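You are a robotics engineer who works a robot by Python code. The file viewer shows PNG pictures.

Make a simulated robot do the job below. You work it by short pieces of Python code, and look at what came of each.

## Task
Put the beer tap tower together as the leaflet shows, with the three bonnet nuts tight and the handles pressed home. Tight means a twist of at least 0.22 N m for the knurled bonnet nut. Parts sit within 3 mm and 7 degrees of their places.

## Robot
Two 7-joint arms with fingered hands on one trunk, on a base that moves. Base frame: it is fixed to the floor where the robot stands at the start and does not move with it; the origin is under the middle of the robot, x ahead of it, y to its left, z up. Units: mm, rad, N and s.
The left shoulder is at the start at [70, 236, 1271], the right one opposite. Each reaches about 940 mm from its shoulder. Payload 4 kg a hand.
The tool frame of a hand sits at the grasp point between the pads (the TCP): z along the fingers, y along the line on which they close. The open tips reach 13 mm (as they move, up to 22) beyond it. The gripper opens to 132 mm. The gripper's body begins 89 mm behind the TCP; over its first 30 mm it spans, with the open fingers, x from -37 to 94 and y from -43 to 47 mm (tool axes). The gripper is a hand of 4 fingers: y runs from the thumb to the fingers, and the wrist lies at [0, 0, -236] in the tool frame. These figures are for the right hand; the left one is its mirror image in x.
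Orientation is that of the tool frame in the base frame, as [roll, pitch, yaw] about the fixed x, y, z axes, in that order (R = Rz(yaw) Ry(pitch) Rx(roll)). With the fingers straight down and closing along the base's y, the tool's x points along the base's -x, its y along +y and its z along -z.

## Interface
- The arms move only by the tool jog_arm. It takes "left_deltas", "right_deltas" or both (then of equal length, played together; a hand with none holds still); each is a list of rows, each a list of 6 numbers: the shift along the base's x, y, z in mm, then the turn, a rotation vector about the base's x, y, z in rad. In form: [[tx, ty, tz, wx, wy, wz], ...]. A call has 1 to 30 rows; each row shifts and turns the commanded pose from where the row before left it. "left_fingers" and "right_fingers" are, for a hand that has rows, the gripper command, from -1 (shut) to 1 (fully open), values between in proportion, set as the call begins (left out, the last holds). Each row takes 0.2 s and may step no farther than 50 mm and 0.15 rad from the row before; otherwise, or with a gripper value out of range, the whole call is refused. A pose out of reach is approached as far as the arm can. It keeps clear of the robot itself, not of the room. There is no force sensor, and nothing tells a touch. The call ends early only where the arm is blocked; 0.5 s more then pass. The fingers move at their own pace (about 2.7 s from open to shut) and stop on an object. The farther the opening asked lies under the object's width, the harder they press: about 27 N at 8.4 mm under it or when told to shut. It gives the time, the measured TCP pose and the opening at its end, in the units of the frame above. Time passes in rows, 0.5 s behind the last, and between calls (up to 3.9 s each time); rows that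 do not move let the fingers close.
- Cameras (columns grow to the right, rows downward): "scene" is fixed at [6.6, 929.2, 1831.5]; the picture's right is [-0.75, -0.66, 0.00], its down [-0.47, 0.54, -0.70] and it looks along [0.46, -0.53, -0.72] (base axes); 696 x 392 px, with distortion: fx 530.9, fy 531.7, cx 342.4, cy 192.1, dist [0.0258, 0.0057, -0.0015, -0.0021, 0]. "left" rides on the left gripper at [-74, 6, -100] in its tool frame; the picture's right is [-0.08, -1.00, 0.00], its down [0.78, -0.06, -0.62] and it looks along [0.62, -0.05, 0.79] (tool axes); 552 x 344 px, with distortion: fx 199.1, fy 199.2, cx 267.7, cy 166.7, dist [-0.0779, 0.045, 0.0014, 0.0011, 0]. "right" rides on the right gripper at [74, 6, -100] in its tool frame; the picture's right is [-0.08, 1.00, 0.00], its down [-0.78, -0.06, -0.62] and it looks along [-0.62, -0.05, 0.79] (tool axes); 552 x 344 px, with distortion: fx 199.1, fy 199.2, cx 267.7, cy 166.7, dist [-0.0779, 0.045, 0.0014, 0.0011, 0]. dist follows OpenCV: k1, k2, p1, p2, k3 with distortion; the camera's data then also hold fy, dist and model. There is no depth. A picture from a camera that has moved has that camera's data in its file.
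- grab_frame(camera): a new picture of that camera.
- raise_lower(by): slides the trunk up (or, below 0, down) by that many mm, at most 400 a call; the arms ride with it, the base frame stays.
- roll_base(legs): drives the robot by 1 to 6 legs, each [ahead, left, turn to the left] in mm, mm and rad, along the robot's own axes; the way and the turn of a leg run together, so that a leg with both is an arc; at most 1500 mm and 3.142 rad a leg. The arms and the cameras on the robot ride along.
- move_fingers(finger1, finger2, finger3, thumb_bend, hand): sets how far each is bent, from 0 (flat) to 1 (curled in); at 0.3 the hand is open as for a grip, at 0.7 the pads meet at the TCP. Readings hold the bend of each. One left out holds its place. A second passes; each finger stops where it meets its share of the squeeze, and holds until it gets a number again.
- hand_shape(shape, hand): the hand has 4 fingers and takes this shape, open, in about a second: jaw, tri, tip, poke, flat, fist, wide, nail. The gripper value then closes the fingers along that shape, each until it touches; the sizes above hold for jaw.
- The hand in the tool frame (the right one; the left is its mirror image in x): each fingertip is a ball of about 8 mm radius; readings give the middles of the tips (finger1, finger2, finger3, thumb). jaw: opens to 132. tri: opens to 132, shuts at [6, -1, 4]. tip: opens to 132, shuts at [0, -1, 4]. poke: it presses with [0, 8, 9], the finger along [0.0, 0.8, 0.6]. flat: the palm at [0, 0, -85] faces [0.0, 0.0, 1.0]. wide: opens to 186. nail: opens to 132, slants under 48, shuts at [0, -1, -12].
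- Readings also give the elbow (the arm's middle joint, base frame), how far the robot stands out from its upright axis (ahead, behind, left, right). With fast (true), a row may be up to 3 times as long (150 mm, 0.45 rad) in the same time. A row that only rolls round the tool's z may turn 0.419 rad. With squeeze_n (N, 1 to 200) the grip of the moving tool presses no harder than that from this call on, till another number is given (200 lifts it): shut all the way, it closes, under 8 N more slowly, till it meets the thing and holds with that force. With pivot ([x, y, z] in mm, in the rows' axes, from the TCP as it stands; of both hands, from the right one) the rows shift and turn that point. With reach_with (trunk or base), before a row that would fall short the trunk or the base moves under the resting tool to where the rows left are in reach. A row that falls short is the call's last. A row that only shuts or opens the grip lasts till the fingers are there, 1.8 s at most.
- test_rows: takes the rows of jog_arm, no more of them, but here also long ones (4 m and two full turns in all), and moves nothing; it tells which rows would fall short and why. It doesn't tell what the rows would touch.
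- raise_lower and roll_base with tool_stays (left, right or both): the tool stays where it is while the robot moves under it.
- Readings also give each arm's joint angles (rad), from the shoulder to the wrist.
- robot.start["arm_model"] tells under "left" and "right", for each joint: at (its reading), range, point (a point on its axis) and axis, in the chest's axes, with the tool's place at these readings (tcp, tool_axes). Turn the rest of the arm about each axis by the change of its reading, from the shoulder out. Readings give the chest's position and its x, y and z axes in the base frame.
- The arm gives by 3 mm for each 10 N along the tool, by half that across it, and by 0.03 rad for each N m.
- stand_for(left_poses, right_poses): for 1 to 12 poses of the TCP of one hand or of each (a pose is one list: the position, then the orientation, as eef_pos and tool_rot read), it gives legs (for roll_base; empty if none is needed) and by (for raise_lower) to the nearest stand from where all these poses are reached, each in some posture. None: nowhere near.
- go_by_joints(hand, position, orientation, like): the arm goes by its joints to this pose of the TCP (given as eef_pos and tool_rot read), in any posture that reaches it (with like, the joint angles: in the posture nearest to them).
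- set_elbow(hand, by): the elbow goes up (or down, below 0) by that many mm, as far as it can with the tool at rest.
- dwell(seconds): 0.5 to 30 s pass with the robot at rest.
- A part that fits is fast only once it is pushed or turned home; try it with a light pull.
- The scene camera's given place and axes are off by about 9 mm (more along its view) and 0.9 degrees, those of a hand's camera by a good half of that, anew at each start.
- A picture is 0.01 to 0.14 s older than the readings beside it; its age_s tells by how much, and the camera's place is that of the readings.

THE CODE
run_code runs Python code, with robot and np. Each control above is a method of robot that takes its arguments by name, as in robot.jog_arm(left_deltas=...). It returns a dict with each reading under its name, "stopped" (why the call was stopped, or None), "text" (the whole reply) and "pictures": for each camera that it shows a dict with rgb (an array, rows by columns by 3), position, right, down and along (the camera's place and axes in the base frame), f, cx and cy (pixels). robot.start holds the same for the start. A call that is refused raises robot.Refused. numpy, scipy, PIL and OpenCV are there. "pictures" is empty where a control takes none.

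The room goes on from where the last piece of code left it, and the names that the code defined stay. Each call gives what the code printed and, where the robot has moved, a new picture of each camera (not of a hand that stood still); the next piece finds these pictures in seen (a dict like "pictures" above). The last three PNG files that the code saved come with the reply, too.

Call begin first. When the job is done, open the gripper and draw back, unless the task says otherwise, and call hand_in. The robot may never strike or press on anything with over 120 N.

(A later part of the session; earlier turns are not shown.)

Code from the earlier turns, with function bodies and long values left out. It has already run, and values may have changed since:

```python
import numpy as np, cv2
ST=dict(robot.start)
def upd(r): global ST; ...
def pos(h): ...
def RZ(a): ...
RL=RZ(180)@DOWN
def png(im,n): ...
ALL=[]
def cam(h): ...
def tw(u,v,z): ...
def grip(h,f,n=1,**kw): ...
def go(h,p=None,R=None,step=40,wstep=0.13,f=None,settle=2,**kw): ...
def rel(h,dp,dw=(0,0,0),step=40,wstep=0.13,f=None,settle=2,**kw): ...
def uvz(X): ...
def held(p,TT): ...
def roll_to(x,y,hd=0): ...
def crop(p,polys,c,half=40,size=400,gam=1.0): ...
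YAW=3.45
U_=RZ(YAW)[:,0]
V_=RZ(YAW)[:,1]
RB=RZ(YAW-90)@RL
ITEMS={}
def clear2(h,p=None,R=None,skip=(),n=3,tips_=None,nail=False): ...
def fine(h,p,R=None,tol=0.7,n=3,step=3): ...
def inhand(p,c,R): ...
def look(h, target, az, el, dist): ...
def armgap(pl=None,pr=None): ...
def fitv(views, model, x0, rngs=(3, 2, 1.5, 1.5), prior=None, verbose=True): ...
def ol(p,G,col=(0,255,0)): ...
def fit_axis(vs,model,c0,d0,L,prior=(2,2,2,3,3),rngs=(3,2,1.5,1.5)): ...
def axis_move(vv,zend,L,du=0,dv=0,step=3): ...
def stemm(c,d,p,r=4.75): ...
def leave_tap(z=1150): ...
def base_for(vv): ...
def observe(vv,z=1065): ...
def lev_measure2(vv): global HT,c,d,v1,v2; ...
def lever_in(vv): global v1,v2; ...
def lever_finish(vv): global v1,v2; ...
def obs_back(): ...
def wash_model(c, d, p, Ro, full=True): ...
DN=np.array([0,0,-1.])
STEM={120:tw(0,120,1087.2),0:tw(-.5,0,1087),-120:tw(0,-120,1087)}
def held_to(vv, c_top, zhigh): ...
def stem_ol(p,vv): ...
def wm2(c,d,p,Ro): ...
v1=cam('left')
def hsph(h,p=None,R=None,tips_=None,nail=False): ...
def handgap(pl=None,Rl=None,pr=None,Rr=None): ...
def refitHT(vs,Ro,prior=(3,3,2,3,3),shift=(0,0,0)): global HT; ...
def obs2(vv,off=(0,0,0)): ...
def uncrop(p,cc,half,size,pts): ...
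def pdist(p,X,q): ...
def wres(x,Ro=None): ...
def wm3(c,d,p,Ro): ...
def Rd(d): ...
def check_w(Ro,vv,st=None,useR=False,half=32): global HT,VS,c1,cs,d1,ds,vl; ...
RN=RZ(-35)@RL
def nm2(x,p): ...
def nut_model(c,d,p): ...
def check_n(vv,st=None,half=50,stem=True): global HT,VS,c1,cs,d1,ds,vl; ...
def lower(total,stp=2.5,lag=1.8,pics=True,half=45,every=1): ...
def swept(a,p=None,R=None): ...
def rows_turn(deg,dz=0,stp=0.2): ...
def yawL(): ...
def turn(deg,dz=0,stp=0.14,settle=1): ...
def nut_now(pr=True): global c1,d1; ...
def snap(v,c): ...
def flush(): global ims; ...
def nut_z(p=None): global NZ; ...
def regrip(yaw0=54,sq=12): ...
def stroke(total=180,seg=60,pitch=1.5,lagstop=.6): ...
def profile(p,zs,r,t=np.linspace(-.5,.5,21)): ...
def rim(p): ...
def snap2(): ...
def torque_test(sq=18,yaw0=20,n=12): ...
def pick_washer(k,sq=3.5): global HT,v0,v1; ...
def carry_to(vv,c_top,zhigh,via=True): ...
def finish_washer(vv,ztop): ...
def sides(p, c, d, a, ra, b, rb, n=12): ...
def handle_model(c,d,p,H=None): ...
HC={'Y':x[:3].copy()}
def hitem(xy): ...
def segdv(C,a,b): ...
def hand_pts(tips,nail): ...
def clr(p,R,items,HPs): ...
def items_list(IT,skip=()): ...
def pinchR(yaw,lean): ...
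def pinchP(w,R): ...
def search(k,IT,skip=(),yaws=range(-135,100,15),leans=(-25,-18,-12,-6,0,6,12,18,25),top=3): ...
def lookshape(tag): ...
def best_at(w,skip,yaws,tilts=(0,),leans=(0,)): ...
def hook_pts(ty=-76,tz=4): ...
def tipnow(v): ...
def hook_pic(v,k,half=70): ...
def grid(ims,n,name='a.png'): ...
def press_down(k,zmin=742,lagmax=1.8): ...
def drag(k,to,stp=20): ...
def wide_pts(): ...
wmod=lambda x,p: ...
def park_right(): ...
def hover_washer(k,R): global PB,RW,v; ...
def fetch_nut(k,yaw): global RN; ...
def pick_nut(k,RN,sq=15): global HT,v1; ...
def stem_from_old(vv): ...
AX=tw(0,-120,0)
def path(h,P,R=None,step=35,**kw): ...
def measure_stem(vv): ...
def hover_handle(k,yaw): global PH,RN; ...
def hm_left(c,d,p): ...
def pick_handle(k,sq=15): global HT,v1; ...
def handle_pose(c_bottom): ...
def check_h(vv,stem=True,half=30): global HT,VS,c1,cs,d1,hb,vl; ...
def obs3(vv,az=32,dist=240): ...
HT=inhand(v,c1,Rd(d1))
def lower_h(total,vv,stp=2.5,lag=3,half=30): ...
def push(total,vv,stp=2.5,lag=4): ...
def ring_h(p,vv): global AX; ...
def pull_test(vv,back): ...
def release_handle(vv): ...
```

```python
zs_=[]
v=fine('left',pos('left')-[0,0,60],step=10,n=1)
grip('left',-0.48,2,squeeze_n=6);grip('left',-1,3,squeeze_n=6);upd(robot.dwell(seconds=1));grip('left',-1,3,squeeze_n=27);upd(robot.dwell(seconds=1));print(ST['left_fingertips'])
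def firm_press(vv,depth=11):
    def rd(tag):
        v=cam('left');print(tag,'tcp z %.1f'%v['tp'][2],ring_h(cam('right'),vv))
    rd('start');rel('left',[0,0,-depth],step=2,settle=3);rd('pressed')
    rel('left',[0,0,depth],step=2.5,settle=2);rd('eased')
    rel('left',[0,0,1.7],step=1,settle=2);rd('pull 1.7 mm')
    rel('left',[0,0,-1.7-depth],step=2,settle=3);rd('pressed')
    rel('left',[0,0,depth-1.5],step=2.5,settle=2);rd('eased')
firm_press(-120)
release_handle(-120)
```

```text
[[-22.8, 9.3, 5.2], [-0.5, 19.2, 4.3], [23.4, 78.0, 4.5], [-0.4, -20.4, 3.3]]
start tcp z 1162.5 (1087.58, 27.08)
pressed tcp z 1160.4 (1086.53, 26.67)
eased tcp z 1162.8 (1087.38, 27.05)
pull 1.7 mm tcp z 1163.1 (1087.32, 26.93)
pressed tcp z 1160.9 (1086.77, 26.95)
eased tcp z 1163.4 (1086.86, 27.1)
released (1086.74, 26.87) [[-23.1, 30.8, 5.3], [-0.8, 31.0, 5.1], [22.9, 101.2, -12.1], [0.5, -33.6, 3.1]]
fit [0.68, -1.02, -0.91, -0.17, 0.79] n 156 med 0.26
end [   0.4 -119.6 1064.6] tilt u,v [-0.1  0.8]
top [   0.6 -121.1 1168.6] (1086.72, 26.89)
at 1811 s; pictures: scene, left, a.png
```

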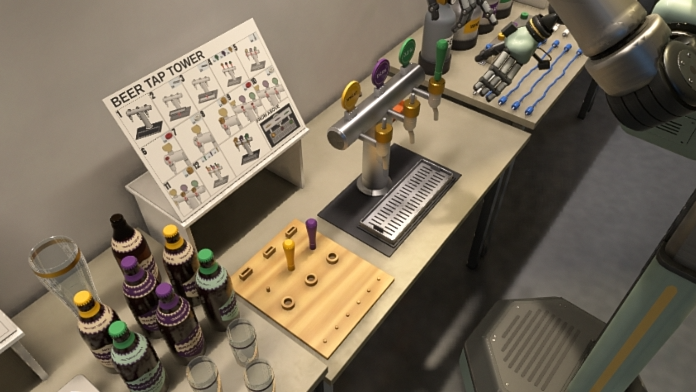

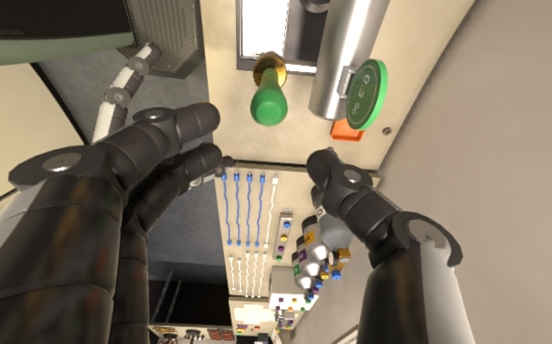

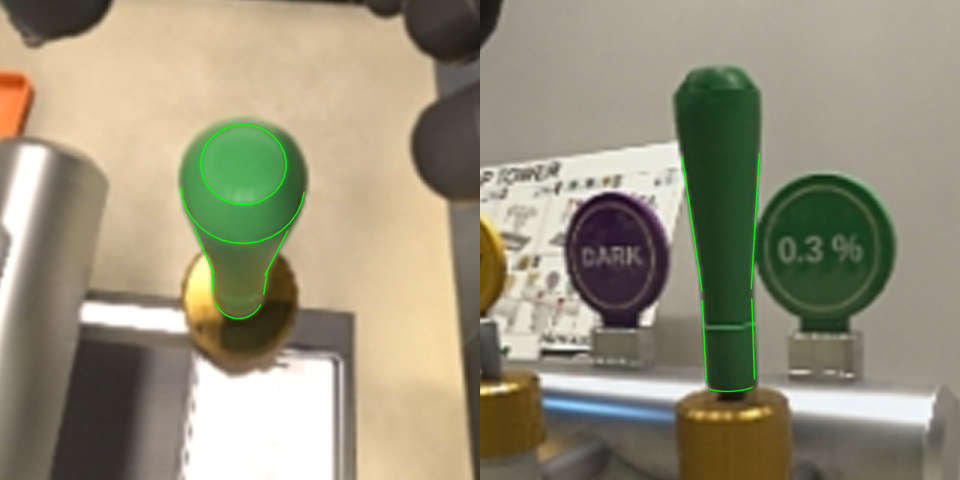

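```python
path('left',[pos('left')+[0,0,20],[480,0,1240]],RB,step=25)
rel('right',[-30,-10,-10],step=20,settle=0);print([clear2('right',pos('right')+[0,y,0],n=1) for y in(40,80,120)],armgap())
roll_to(20,-13,0)
STEM[0]=tw(-.3,-.3,1088.6);STEM[120]=tw(0,120,1088.6)
path('left',[[480,300,1200],[500,310,1050]],RZ(-45)@RL,step=35)
def obs3(vv,az=32,dist=240):
    pr,Rr=look('right',tw(0,vv,1070),YAW+az,12,dist);print('pred',handgap(pr=pr,Rr=Rr),clear2('right',pr,Rr,n=1))
    go('right',pr,Rr,step=15);print(armgap())
obs3(0)
hover_handle('P',-45)
```

```text
[[(90, 'f4', 'nutR')], [(63, 'f4', 'nutR')], [(50, 'f4', 'nutR')]] (141, 'f3', 'f3')
base [17.3, -9.2, 0.001]
pred (179, 'f3', 'f3') [(30, 'f4', 'H-120')]
(179, 'f3', 'f3')
[[(47, 'f4', 'hY'), (65, 'f1', 'ring2')], [(41, 'palm', 'barL'), (48, 'f3', 'barL')], [(27, 'f3', 'barL'), (39, 'palm', 'barL')]]
fit [638.44, 319.27, 839.41] n 173 med 0.35
shift [ 2.3 -0.3  0.3]
left pos [640.  313.5 861.7] rot [-180.    -0.1  -45. ] gap 47.2 q [1.524, 0.536, -2.206, 1.094, -0.948, 0.244, -0.138] elb [397.4, 381.0, 1327.6] t 1827.2
[(37, 'palm', 'barL'), (46, 'flange', 'barL')]
at 1827 s; pictures: scene, right, left, b.png
```

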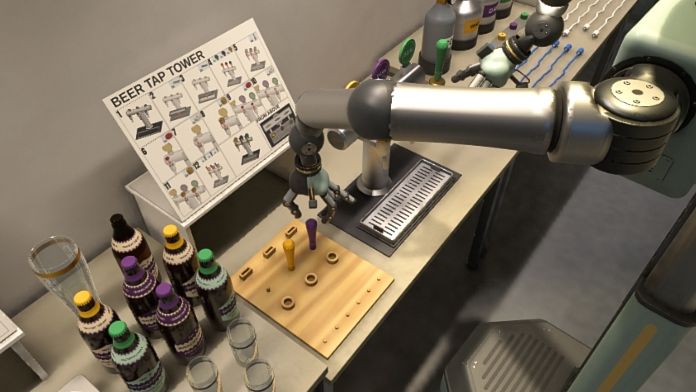

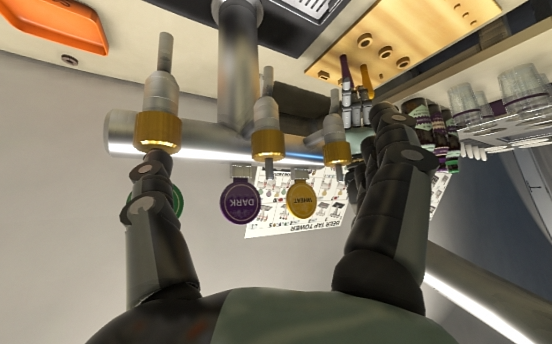

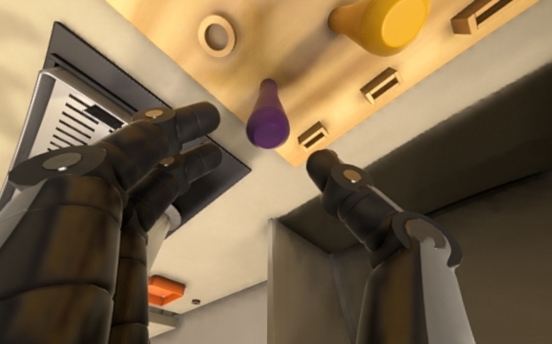

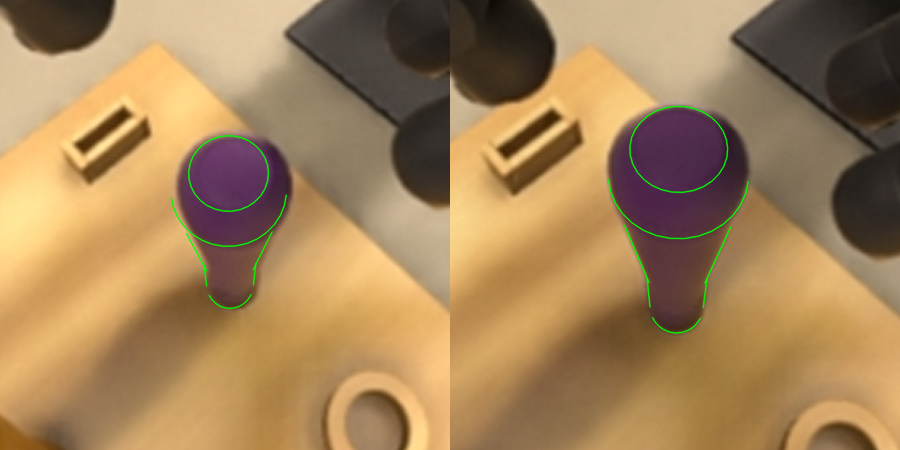

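```python
pick_handle('P');ITEMS.pop('hP')
c,R=held(v1,HT);tilt=np.degrees(np.arccos(R[2,2]));print('tilt',tilt,c)
if tilt<5 and abs(c[2]-HC['P'][2]-24)<5 and ST['left_finger_gap']>14:
    path('left',[PH+[0,0,70],[540,330,960],[490,310,1050]],RN,step=22)
    ph,Rf=handle_pose(np.r_[STEM[0][:2],1135]);pf,_=handle_pose(tw(0,0,1055));print(handgap(ph,Rf),handgap(pf,Rf),clear2('left',pf,Rf))
    path('left',[[490,290,ph[2]],[540,150,ph[2]],ph],Rf,step=25)
    go('left',ph-[0,0,36],Rf,step=10);print(armgap())
    v=cam('left');c,R=held(v,HT);c1,d1=fit_axis([v],handle_model,c,DN,104,prior=(3,3,3,3,3),rngs=(4,3,2,1.5,1.5));HT=inhand(v,c1,Rd(d1));print(HT[0])
    check_h(0)
```

```text
[[-23.0, 14.2, 4.8], [0.3, 18.5, 4.7], [23.1, 92.0, -3.6], [-0.5, -20.1, 4.0]]
left pos [643.6 312.  825.8] rot [179.9   0.1 -45.1] gap 17.9 q [1.417, 0.478, -2.171, 0.942, -0.929, 0.255, -0.195] elb [397.8, 359.8, 1294.6] t 1836.7
[[-23.2, 12.8, 5.3], [-0.2, 18.1, 5.6], [23.0, 88.9, -1.6], [-0.5, -19.2, 2.7]]
left pos [641.4 311.9 848.4] rot [179.9   0.1 -45. ] gap 17.9 q [1.468, 0.517, -2.155, 1.021, -0.969, 0.236, -0.183] elb [400.2, 370.3, 1309.9] t 1838.7
[[-22.8, 12.4, 5.1], [-0.2, 18.1, 5.6], [23.0, 88.9, -1.6], [-0.5, -19.2, 2.7]]
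fit [-0.19, -1.25, -0.47, -0.15, 1.05] n 98 med 0.17
end [ 83.2 297.  757.7] tilt u,v [-0.1  1.1]
HT [ -6.8  -0.2 -13. ]
tilt 1.0627219541208672 [636.7 317.6 861.6]
(49, 'f3', 'palm') (27, 'f3', 'f3') [(48, 'f1', 'stemM'), (48, 'f2', 'stemM'), (50, 'f4', 'bP')]
(37, 'f3', 'palm')
fit [0.64, -1.2, -1.35, -0.2, 0.22] n 86 med 0.19
end [   2.5   -0.3 1096.4] tilt u,v [-0.2  0.2]
[ -5.6  -0.8 -11.7]
fit [-0.05, 0.24, 0.17, 0.01, -0.09] n 143 med 0.18
end [   2.4   -0.2 1096.6] tilt u,v [-0.2  0.1]
fit [0.83, 0.71] n 53 med 0.14
stem [   0.6    0.4 1087. ] foot - stem [ 1.9 -0.6  9.6]
at 1851 s; pictures: scene, left, a.png
```

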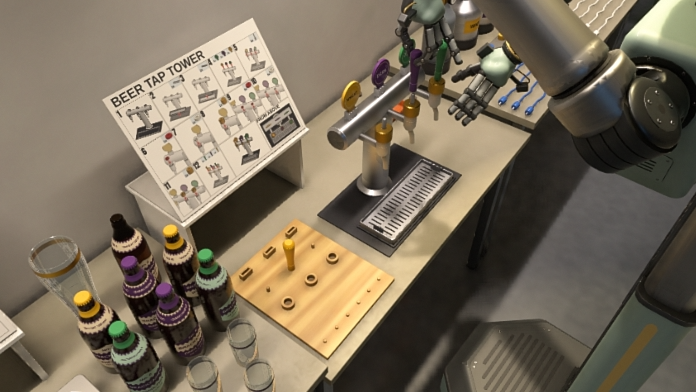

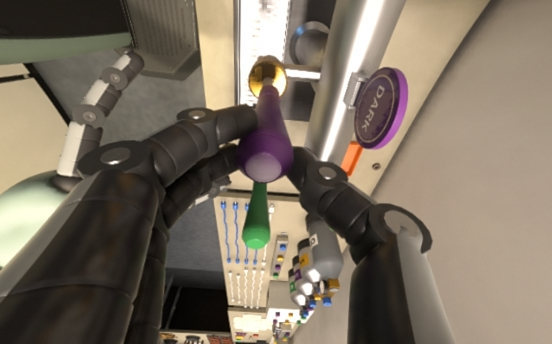

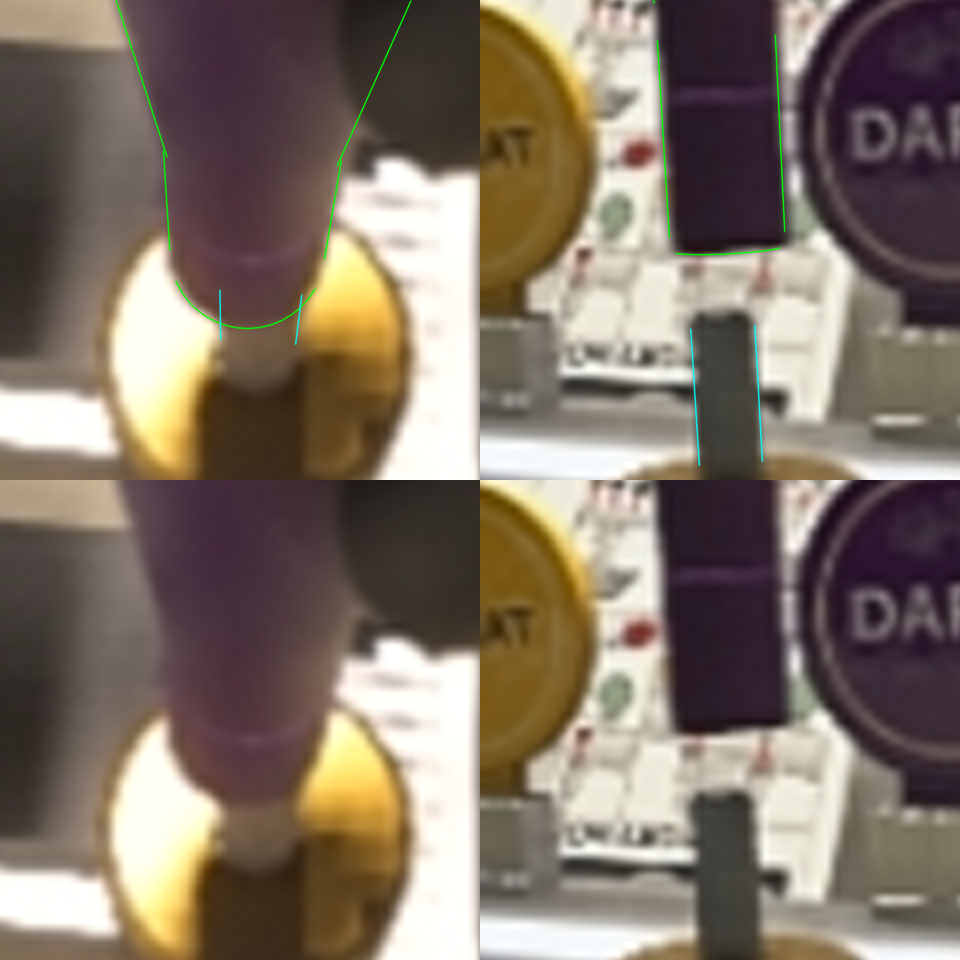

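```python
rel('left',-U_*1.85+V_*.6+[0,0,-5],step=2,settle=2)
check_h(0)
```

```text
fit [0.05, 0.08, 0.61, 0.11, -0.27] n 140 med 0.3
end [  -0.5    0.3 1091.1] tilt u,v [-0.1 -0.1]
fit [-0.59, -0.21] n 41 med 0.15
stem [  -0.9   -0.5 1087. ] foot - stem [0.4 0.8 4.1]
at 1852 s; pictures: scene, left, a.png
```

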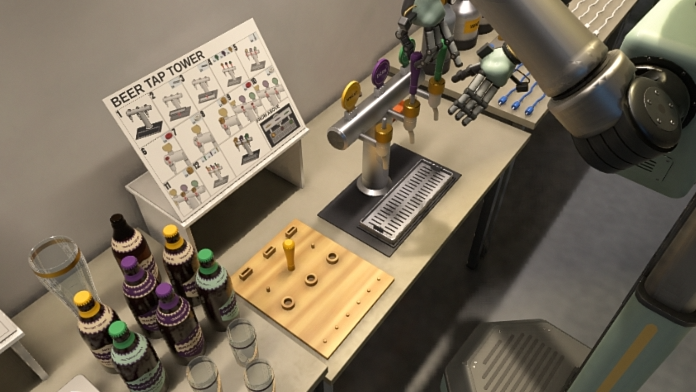

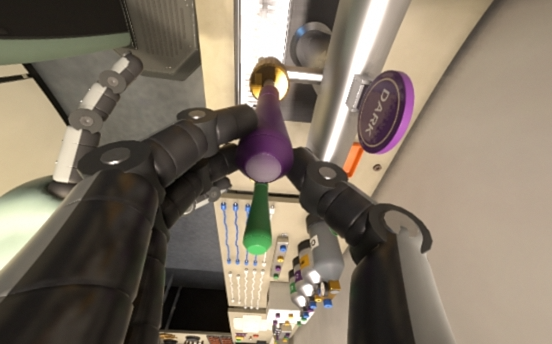

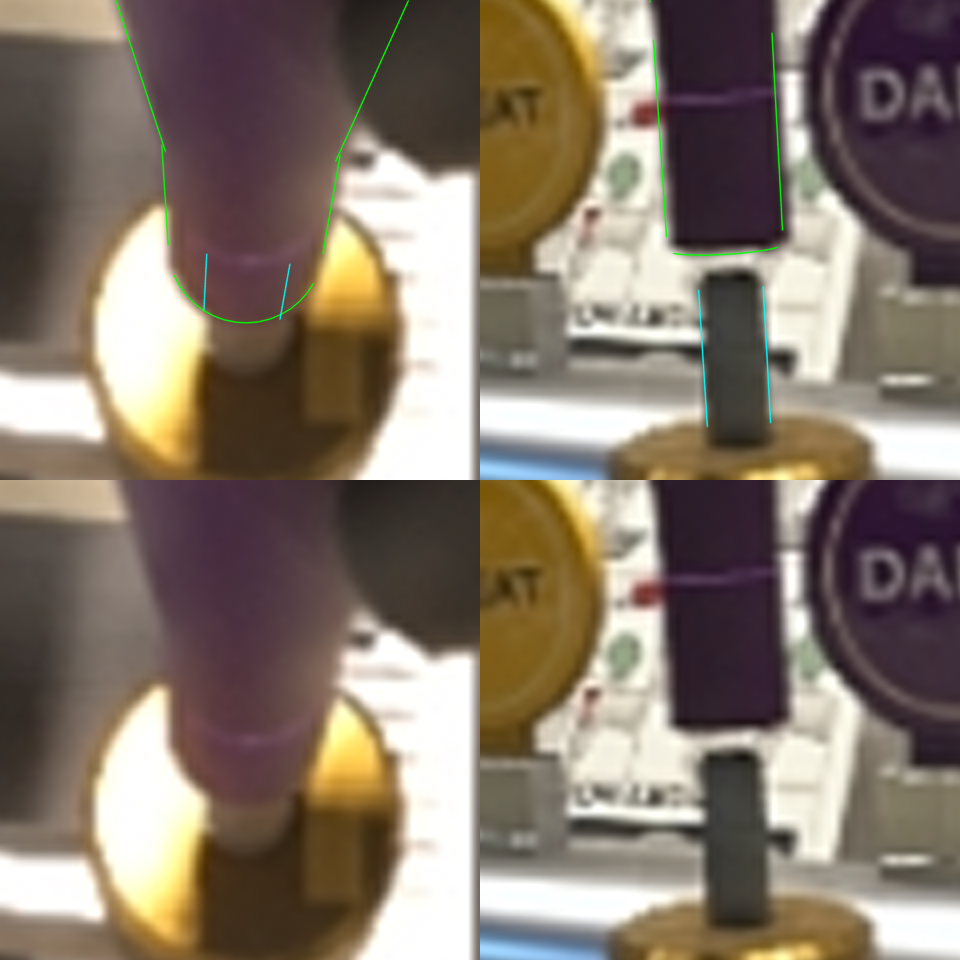

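```python
rel('left',-U_*.3-V_*.2,step=2,settle=0)
l=lower_h(10,0)
```

```text
[(1089.6, 1.0), (1087.4, 1.4), (1084.4, 0.8), (1081.9, 0.8)] [  -0.4   -0.7 1185.9] [[-23.1, 12.2, 4.8], [-0.2, 18.1, 5.6], [23.0, 88.9, -1.6], [-0.5, -19.2, 2.7]] (30, 'f3', 'palm')
at 1856 s; pictures: scene, left, a.png
```

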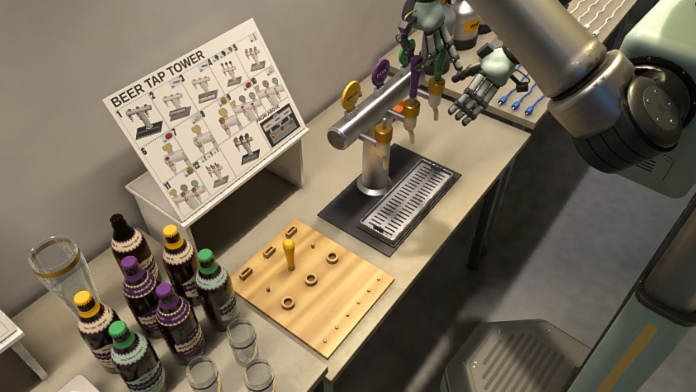

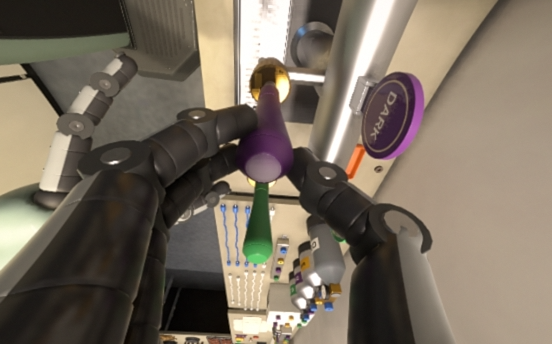

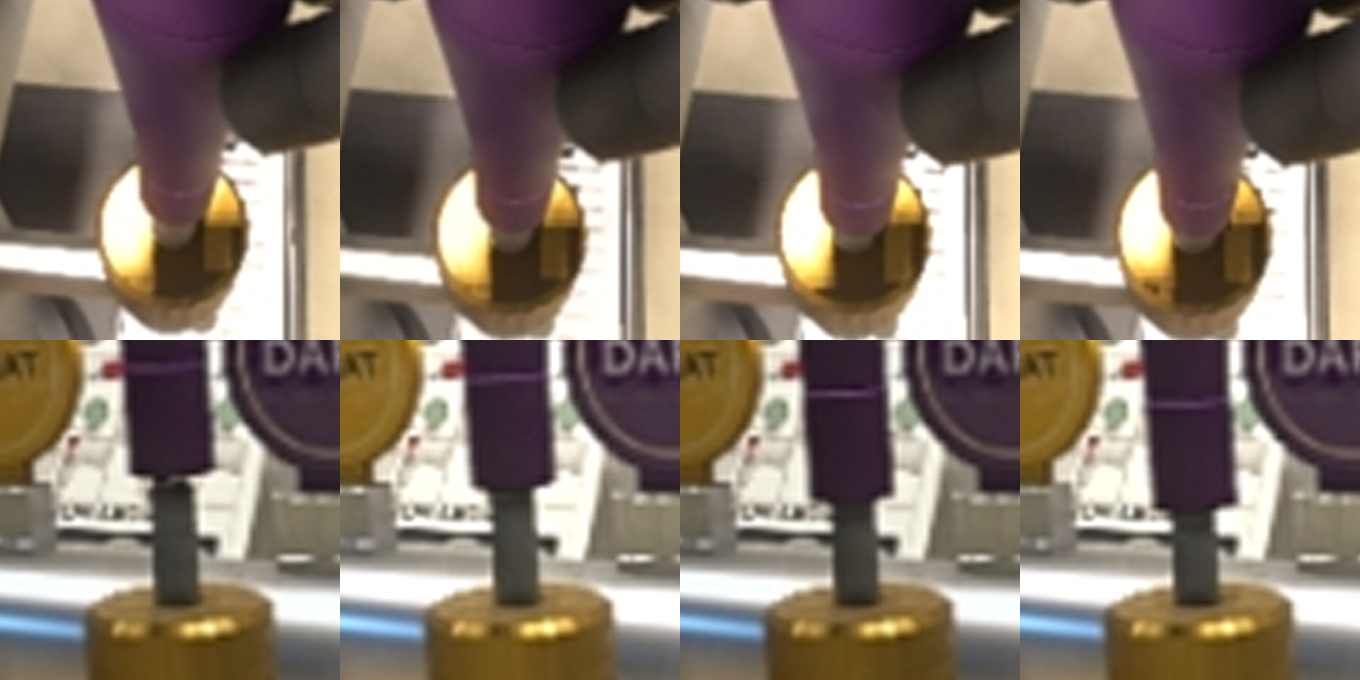

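```python
l=push(22.5,0)
```

```text
tcp [  -1.1   -6.6 1171. ] lag 0.0 foot z, over nut (1078.28, 17.19) [ -0.5 -19.2   2.7]
tcp [  -1.2   -6.8 1170.2] lag 1.7 foot z, over nut (1100.34, 39.25) [ -0.5 -19.2   2.7]
tcp [  -1.9   -5.9 1166.8] lag 0.8 foot z, over nut (1096.92, 35.8) [ -0.5 -19.2   2.7]
tcp [  -1.4   -6.1 1164.1] lag 0.6 foot z, over nut (1094.82, 33.78) [ -0.5 -19.2   2.7]
tcp [  -1.2   -6.4 1162.6] lag 1.6 foot z, over nut (1092.38, 31.21) [ -0.5 -19.2   2.7]
tcp [   0.4   -6.3 1159.8] lag 1.3 foot z, over nut (1090.1, 29.05) [ -0.5 -19.2   2.7]
tcp [  -1.1   -6.4 1156.9] lag 0.9 foot z, over nut (1086.97, 25.95) [ -0.5 -19.2   2.7]
tcp [  -1.8   -6.7 1156.6] lag 3.1 foot z, over nut (1087.4, 26.76) [ -0.5 -19.2   2.7]
tcp [  -1.1   -5.8 1157.3] lag 6.3 foot z, over nut (1087.28, 26.65) [ -0.5 -19.2   2.7]
(29, 'f3', 'f3')
at 1863 s; pictures: scene, left, a.png
```

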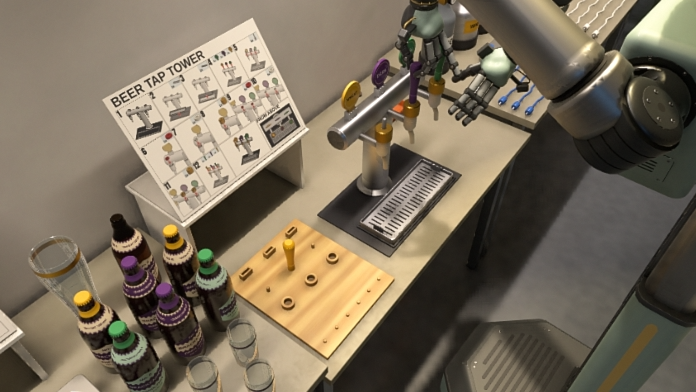

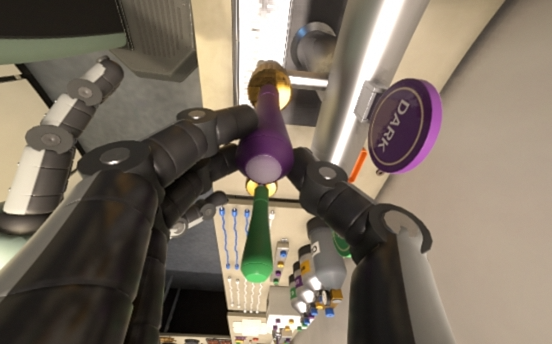

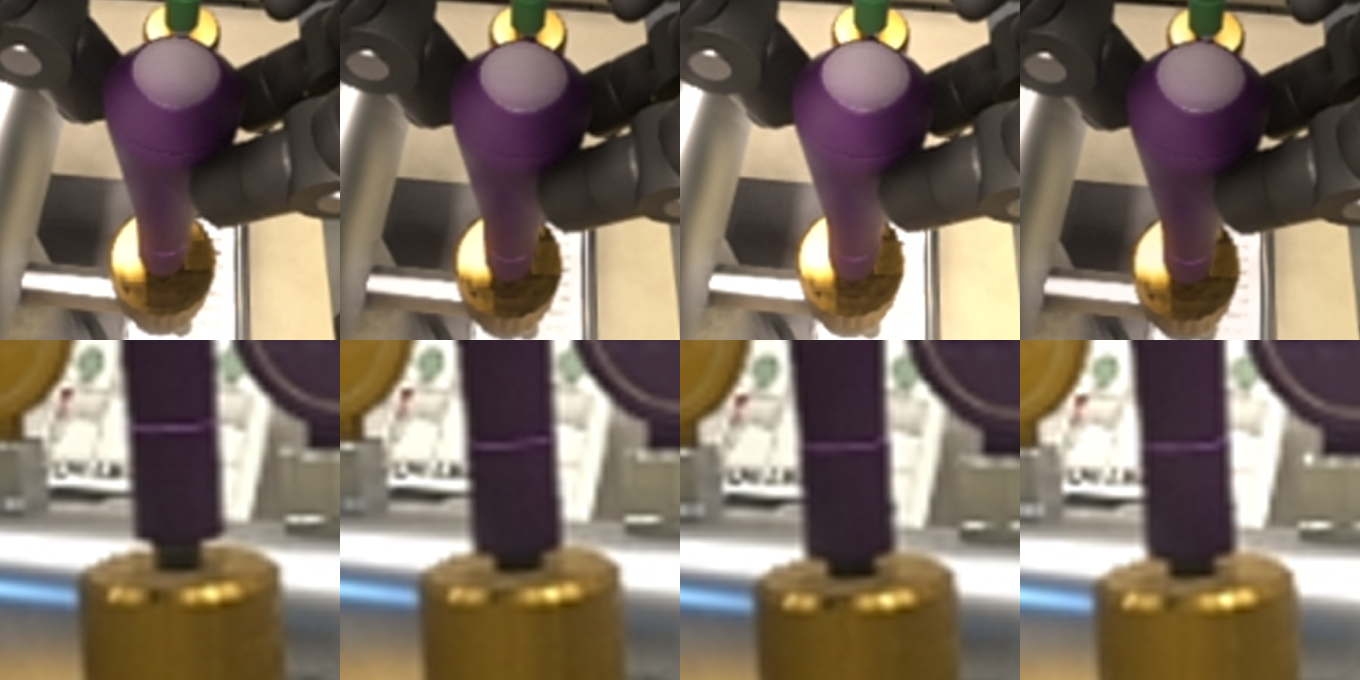

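```python
print(pos('left'),pos('right'))
```

```text
[ 570.5   10.  1156.8] [ 482.9  -42.2 1086.7]
at 1863 s; pictures: none, as the robot has not moved
```

```python
rel('left',[0,0,5.5],step=2,settle=1)
grip('left',-1,3,squeeze_n=27);upd(robot.dwell(seconds=1))
firm_press(0)
```

```text
start tcp z 1157.3 (1087.41, 26.72)
pressed tcp z 1156.1 (1086.73, 26.62)
eased tcp z 1157.3 (1087.19, 26.93)
pull 1.7 mm tcp z 1157.9 (1087.11, 26.89)
pressed tcp z 1156.2 (1087.5, 26.64)
eased tcp z 1157.8 (1086.87, 27.05)
at 1873 s; pictures: scene
```

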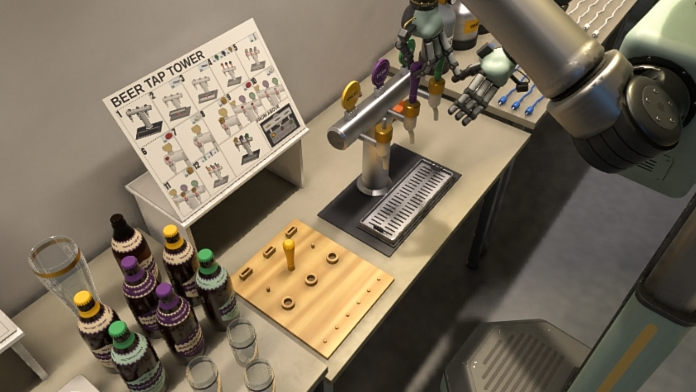

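```python
release_handle(0);print(pos('left'),armgap())
```

```text
released (1086.92, 27.05) [[-22.4, 31.6, 5.2], [-0.4, 30.1, 5.9], [22.9, 99.1, -8.9], [-0.1, -33.2, 3.4]]
fit [-0.95, -0.11, -0.71, 0.56, 0.47] n 146 med 0.24
end [   0.1    0.7 1064.8] tilt u,v [0.6 0.4]
top [  -1.    -0.1 1168.8] (1086.85, 26.98)
[ 570.1   11.  1217.5] (45, 'f3', 'palm')
at 1877 s; pictures: scene, left, a.png
```

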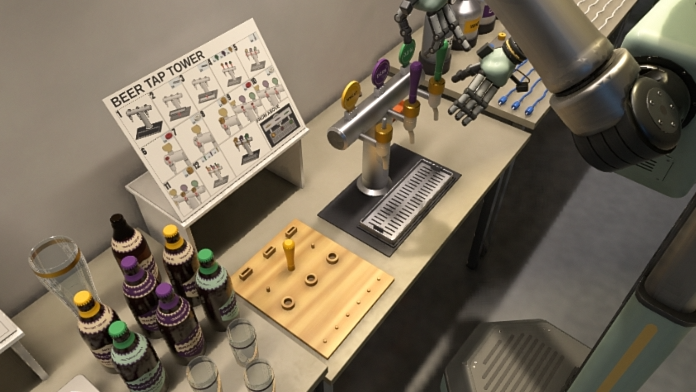

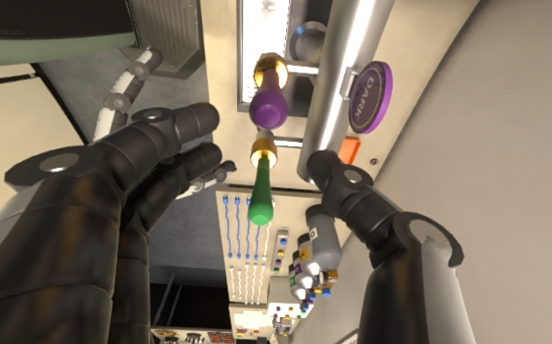

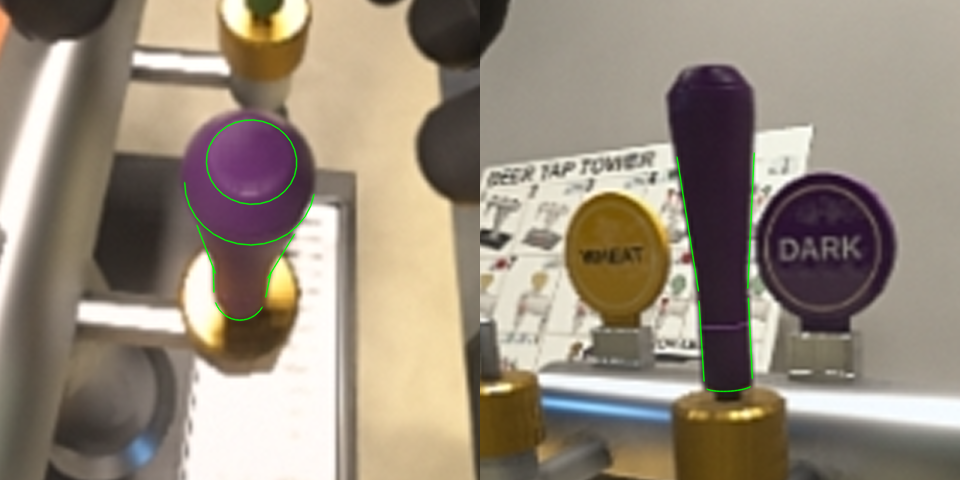

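```python
path('left',[pos('left')+[0,0,20],[480,150,1240]],RB)
rel('right',[-30,-10,-10],step=15)
print(pos('left'),pos('right'),armgap())
for y in range(0,130,20): print(y,clear2('right',pos('right')+[3*y/116,y,0]),clear2('left',pos('left')+[3*y/116,y,0],n=1))
print(ITEMS.keys())
```

```text
[ 478.   151.5 1240.4] [ 453.6  -51.9 1076.1] (162, 'f3', 'f3')
0 [(54, 'f4', 'nutR'), (61, 'f4', 'H-120'), (66, 'f4', 'tapR')] [(146, 'f4', 'H0')]
20 [(53, 'f4', 'nutR'), (60, 'f4', 'H-120'), (65, 'f4', 'tapR')] [(154, 'f4', 'stemL')]
40 [(57, 'f4', 'nutR'), (64, 'f4', 'H-120'), (69, 'f4', 'tapR')] [(159, 'f4', 'stemL')]
60 [(65, 'f4', 'nutR'), (72, 'f4', 'H-120'), (74, 'f4', 'nutM')] [(166, 'f4', 'stemL')]
80 [(61, 'f4', 'nutM'), (67, 'f4', 'H0'), (72, 'f4', 'tapM')] [(175, 'f4', 'stemL')]
100 [(50, 'f4', 'nutM'), (57, 'f4', 'H0'), (62, 'f4', 'tapM')] [(186, 'f4', 'stemL')]
120 [(44, 'f4', 'nutM'), (50, 'f4', 'H0'), (56, 'f4', 'stemM')] [(196, 'f4', 'bY')]
dict_keys(['hY', 'bY', 'bG', 'bP', 'stemL', 'stemM', 'stemR', 'ring0', 'ring1', 'ring2', 'holdY', 'holdG', 'holdP', 'nutL', 'peg0', 'peg1', 'peg2', 'peg3', 'peg4', 'peg5', 'nutM', 'nutR', 'H-120', 'H0'])
at 1880 s; pictures: scene, right, left
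```

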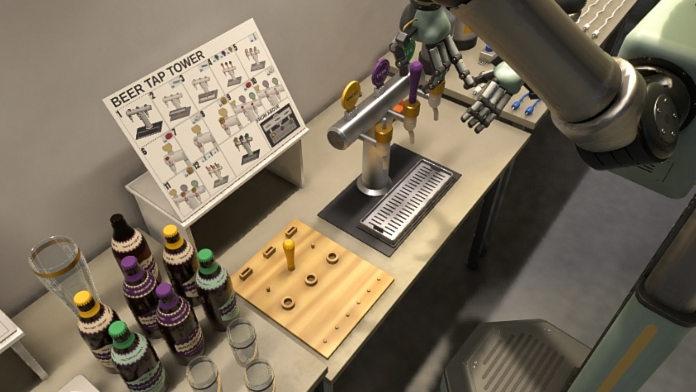

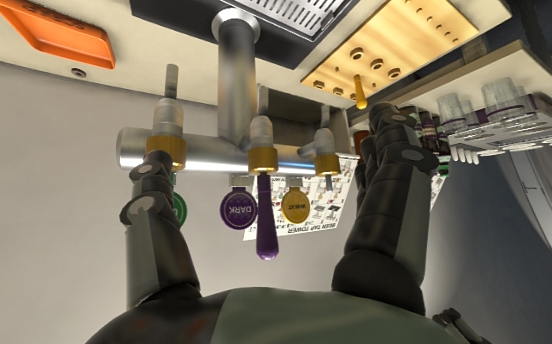

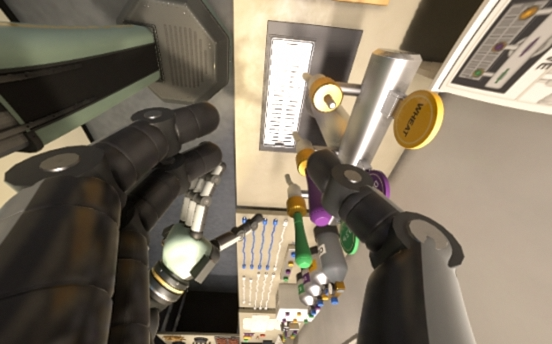

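```python
roll_to(20,107,0)
path('left',[[480,380,1200],[500,390,1050]],RZ(-45)@RL)
pr,Rr=look('right',tw(0,120,1070),YAW+32,12,240)
p0=pos('right')
for s in np.linspace(0,1,6): print(np.round(p0+(pr-p0)*s),clear2('right',p0+(pr-p0)*s,Rr,n=2))
print(pos('left'),armgap(),ST['left_fingertips'])
```

```text
base [17.6, 105.8, 0.006]
[ 455.   68. 1076.] [(46, 'f4', 'nutM'), (52, 'f4', 'H0')]
[ 460.   70. 1078.] [(42, 'f4', 'nutM'), (47, 'f4', 'H0')]
[ 464.   72. 1080.] [(39, 'f4', 'nutM'), (43, 'f4', 'H0')]
[ 468.   74. 1082.] [(36, 'f4', 'nutM'), (39, 'f4', 'H0')]
[ 472.   76. 1085.] [(33, 'f4', 'nutM'), (34, 'f4', 'H0')]
[ 476.   78. 1087.] [(30, 'f4', 'H0'), (31, 'f4', 'nutM')]
[ 501.   390.3 1049. ] (149, 'f3', 'f3') [[-22.4, 31.6, 5.2], [-0.4, 30.1, 5.9], [23.1, 100.7, -10.1], [-0.1, -33.2, 3.4]]
at 1886 s; pictures: scene, right, left
```

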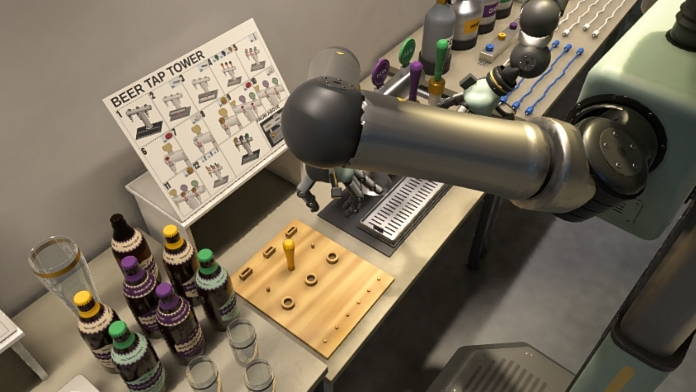

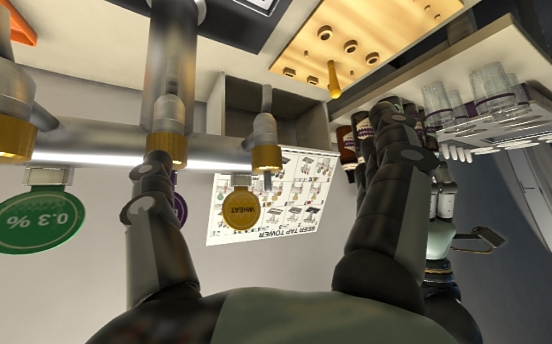

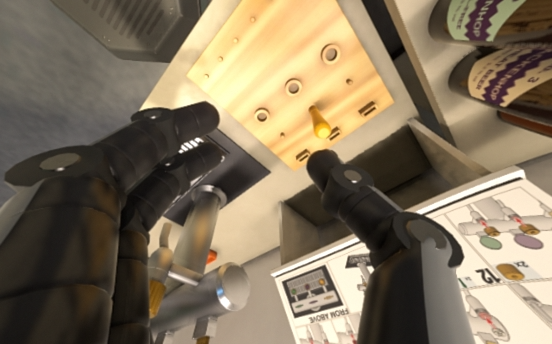

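```python
obs3(120)
hover_handle('Y',-45)
```

```text
pred (141, 'f3', 'f3') [(30, 'f4', 'H0')]
(141, 'f3', 'f3')
[[(65, 'f1', 'ring1'), (72, 'f2', 'ring1')], [(88, 'f4', 'shelf'), (94, 'palm', 'shelf')], [(94, 'f4', 'shelf'), (102, 'f3', 'barL')]]
fit [632.27, 403.71, 841.53] n 201 med 0.41
shift [1.1 0.5 2.2]
left pos [635.7 396.9 861.4] rot [179.9   0.1 -45.1] gap 47.2 q [1.518, 0.51, -2.164, 1.145, -0.977, 0.197, -0.082] elb [402.2, 490.1, 1322.8] t 1893.8
[(94, 'palm', 'shelf'), (122, 'flange', 'shelf')]
at 1894 s; pictures: scene, right, left, b.png
```

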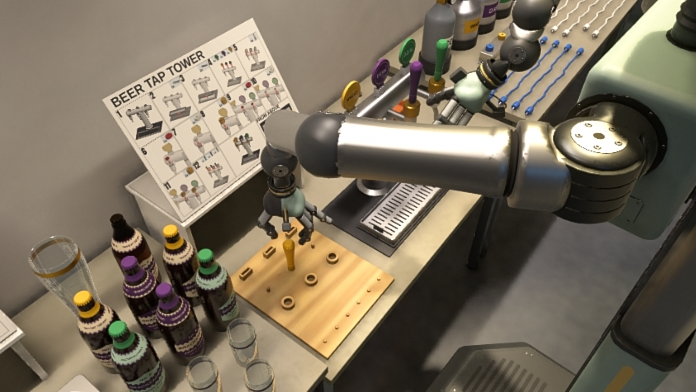

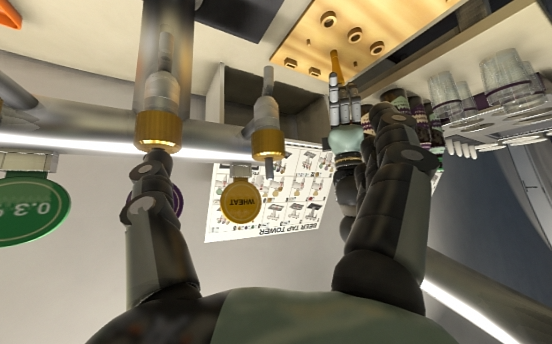

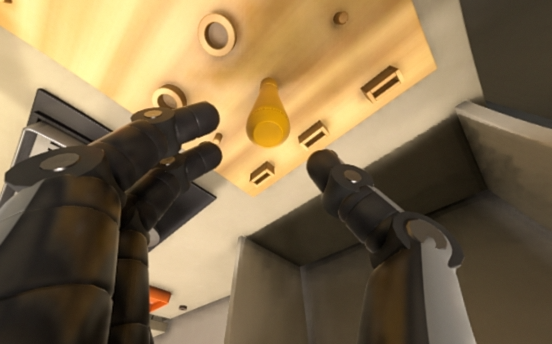

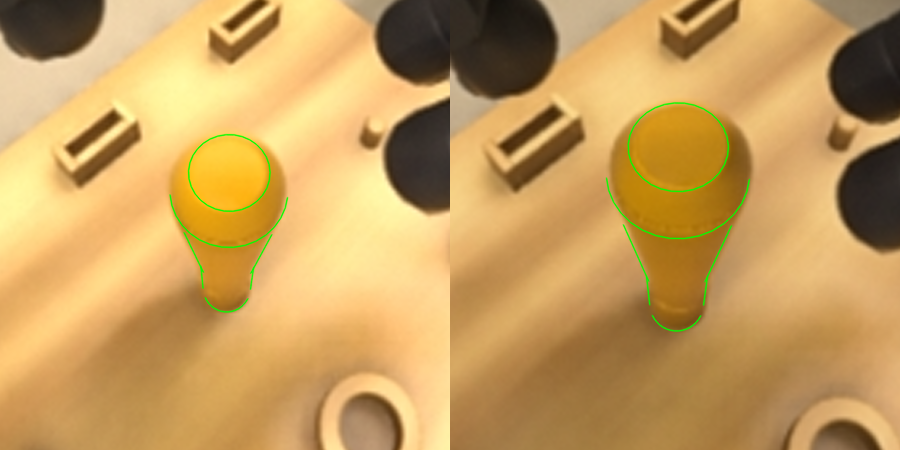

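```python
print(HC)
vb=cam('left');z=np.mean([HC['G'][2],HC['P'][2]])
x=fitv([vb],lambda x,p:handle_model(np.r_[x,z],DN,p),HC['Y'][:2],prior=[2,2]);print(x,z)
grid([crop(vb,ol(vb,handle_model(np.r_[x,z],DN,vb)),np.r_[x,z-40],55,600),crop(vb,[],np.r_[x,z-40],55,600)],2,'b.png')
```

```text
{'Y': array([632.3, 403.7, 841.5]), 'G': array([627.3, 488.6, 840. ]), 'P': array([638.4, 319.3, 839.4])}
fit [632.47, 402.71] n 102 med 0.16
[632.5 402.7] 839.6890189789686
at 1894 s; pictures: b.png
```

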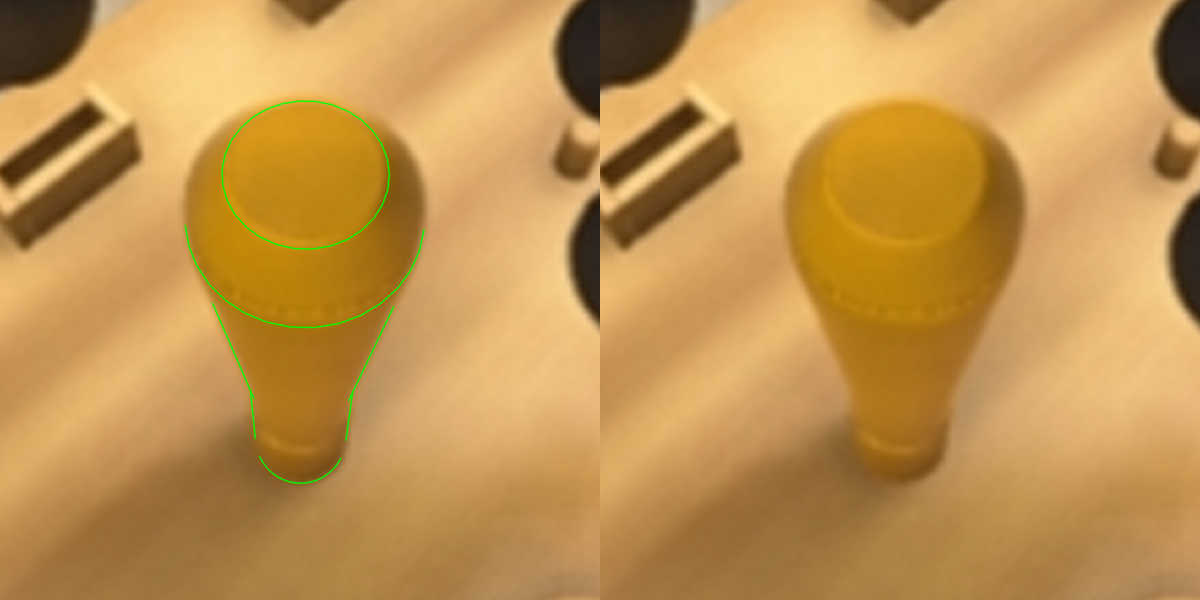

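```python
HC['Y']=np.r_[x,z];PH=HC['Y']-[0,0,14]-RN@[-6,-1,0]
pick_handle('Y')
```

```text
[[-22.2, 11.7, 5.7], [-0.4, 18.9, 5.4], [22.6, 92.8, -2.8], [-0.2, -21.9, 3.9]]
left pos [636.9 397.8 827. ] rot [-180.     0.   -44.9] gap 19.3 q [1.442, 0.466, -2.169, 1.049, -0.929, 0.199, -0.101] elb [406.5, 474.6, 1299.0] t 1902.6
[[-22.4, 11.3, 5.2], [0.7, 18.0, 5.5], [22.8, 78.3, 3.9], [-0.1, -21.4, 3.4]]
left pos [634.  396.7 849.9] rot [-179.9    0.   -44.9] gap 19.5 q [1.489, 0.496, -2.154, 1.115, -0.969, 0.187, -0.087] elb [402.6, 485.8, 1312.3] t 1904.6
[[-22.4, 11.3, 5.2], [0.7, 18.0, 5.5], [22.8, 78.3, 3.9], [-0.1, -21.4, 3.4]]
fit [0.14, 1.02, -1.48, -0.19, 0.58] n 91 med 0.17
end [ 82.8 381.2 758. ] tilt u,v [-0.1  0.5]
HT [ -6.1  -1.4 -12. ]
at 1905 s; pictures: scene, left, a.png
```

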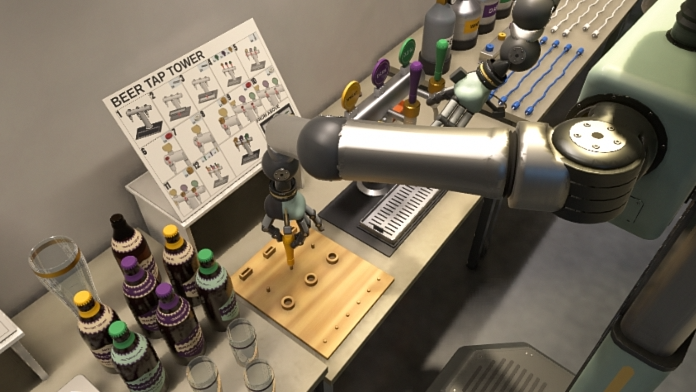

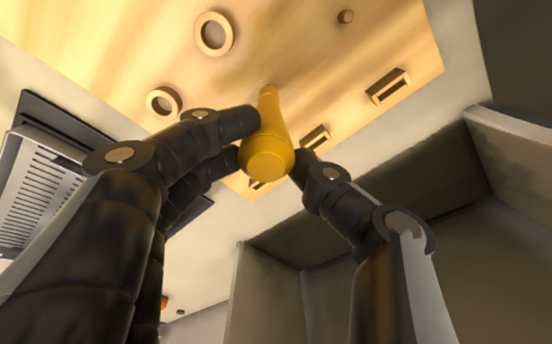

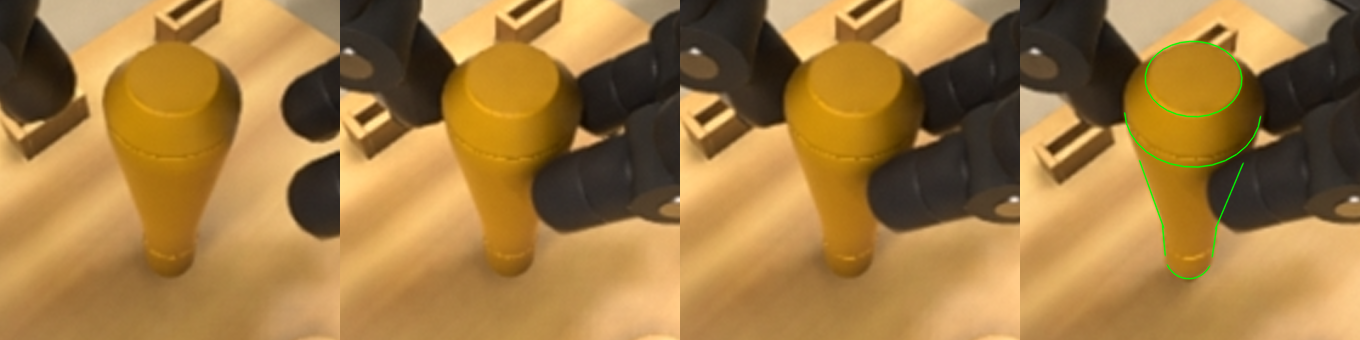

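```python
ITEMS.pop('hY')
path('left',[PH+[0,0,70],[540,380,960],[490,350,1050]],RN)
ph,Rf=handle_pose(np.r_[STEM[120][:2],1135]);print(ph,STEM[120],np.round(Rf,2))
W=[np.array([500,330,1230.]),np.array([555,220,1230.]),ph]
p0=pos('left')
for w in W:
    for s in(.33,.66,1):
        q=p0+(w-p0)*s;print(np.round(q),clear2('left',q,Rf,n=1),handgap(pl=q,Rl=Rf))
    p0=w
print(ST['left_fingertips'])
```

```text
[ 562.9  131.6 1227.1] [ 563.9  137.9 1088.6] [[ 0.1 -1.  -0. ]
 [-1.  -0.1 -0. ]
 [ 0.   0.  -1. ]]
[ 492.  343. 1108.] [(177, 'f4', 'barL')] (153, 'f3', 'f3')
[ 496.  337. 1168.] [(203, 'f4', 'bY')] (158, 'f3', 'f3')
[ 500.  330. 1230.] [(221, 'f4', 'bY')] (179, 'f3', 'f3')
[ 518.  294. 1230.] [(187, 'f4', 'bY')] (150, 'f3', 'f3')
[ 536.  257. 1230.] [(155, 'f4', 'bY')] (123, 'f3', 'f3')
[ 555.  220. 1230.] [(125, 'f4', 'bY')] (104, 'f3', 'f3')
[ 558.  191. 1229.] [(112, 'f4', 'bY')] (88, 'f3', 'f3')
[ 560.  162. 1228.] [(104, 'f4', 'bY')] (72, 'f3', 'palm')
[ 563.  132. 1227.] [(101, 'f4', 'bY')] (52, 'f3', 'palm')
[[-22.4, 11.3, 5.2], [0.7, 18.0, 5.5], [22.8, 78.3, 3.9], [-0.1, -21.4, 3.4]]
at 1908 s; pictures: scene, left
```

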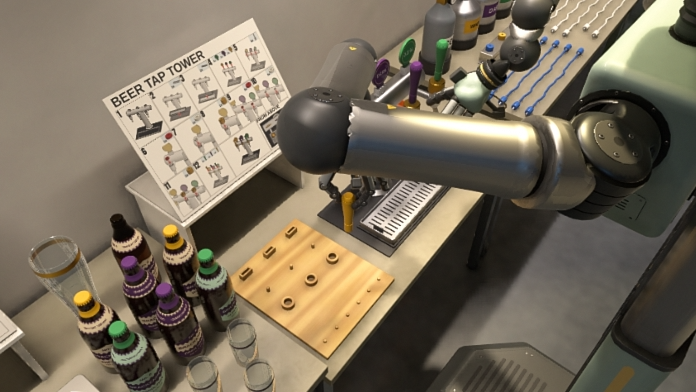

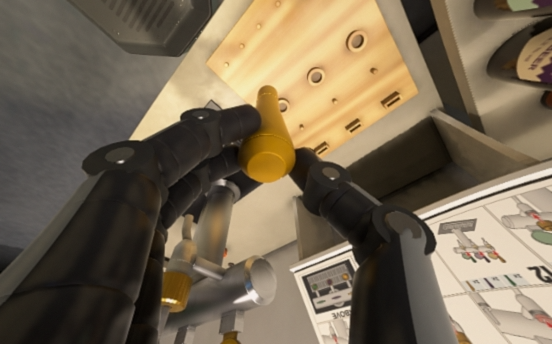

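```python
path('left',W,Rf,step=30)
v=fine('left',ph,Rf,step=10)
print(armgap(),handgap(pl=ph-[0,0,72],Rl=Rf))
rel('left',[0,0,-36],step=6,settle=3)
v=cam('left');c,R=held(v,HT)
c1,d1=fit_axis([v],handle_model,c,DN,104,prior=(3,3,2,4,4),rngs=(4,3,2,1.5,1.5));HT=inhand(v,c1,Rd(d1))
check_h(120);print(armgap())
```

```text
(56, 'f3', 'palm') (35, 'f3', 'palm')
fit [0.16, 1.2, 1.32, -0.55, -0.66] n 95 med 0.25
end [  -1.2  120.2 1100.1] tilt u,v [-0.6 -0.6]
fit [-0.01, -3.35, -3.42, 0.45, 0.9] n 143 med 0.3
end [  -0.5  118.5 1096.6] tilt u,v [-0.1  0.2]
fit [-1.37, -1.22] n 53 med 0.11
stem [  -1.4  118.9 1087. ] foot - stem [ 1.  -0.4  9.6]
(42, 'f3', 'palm')
at 1918 s; pictures: scene, left, a.png
```

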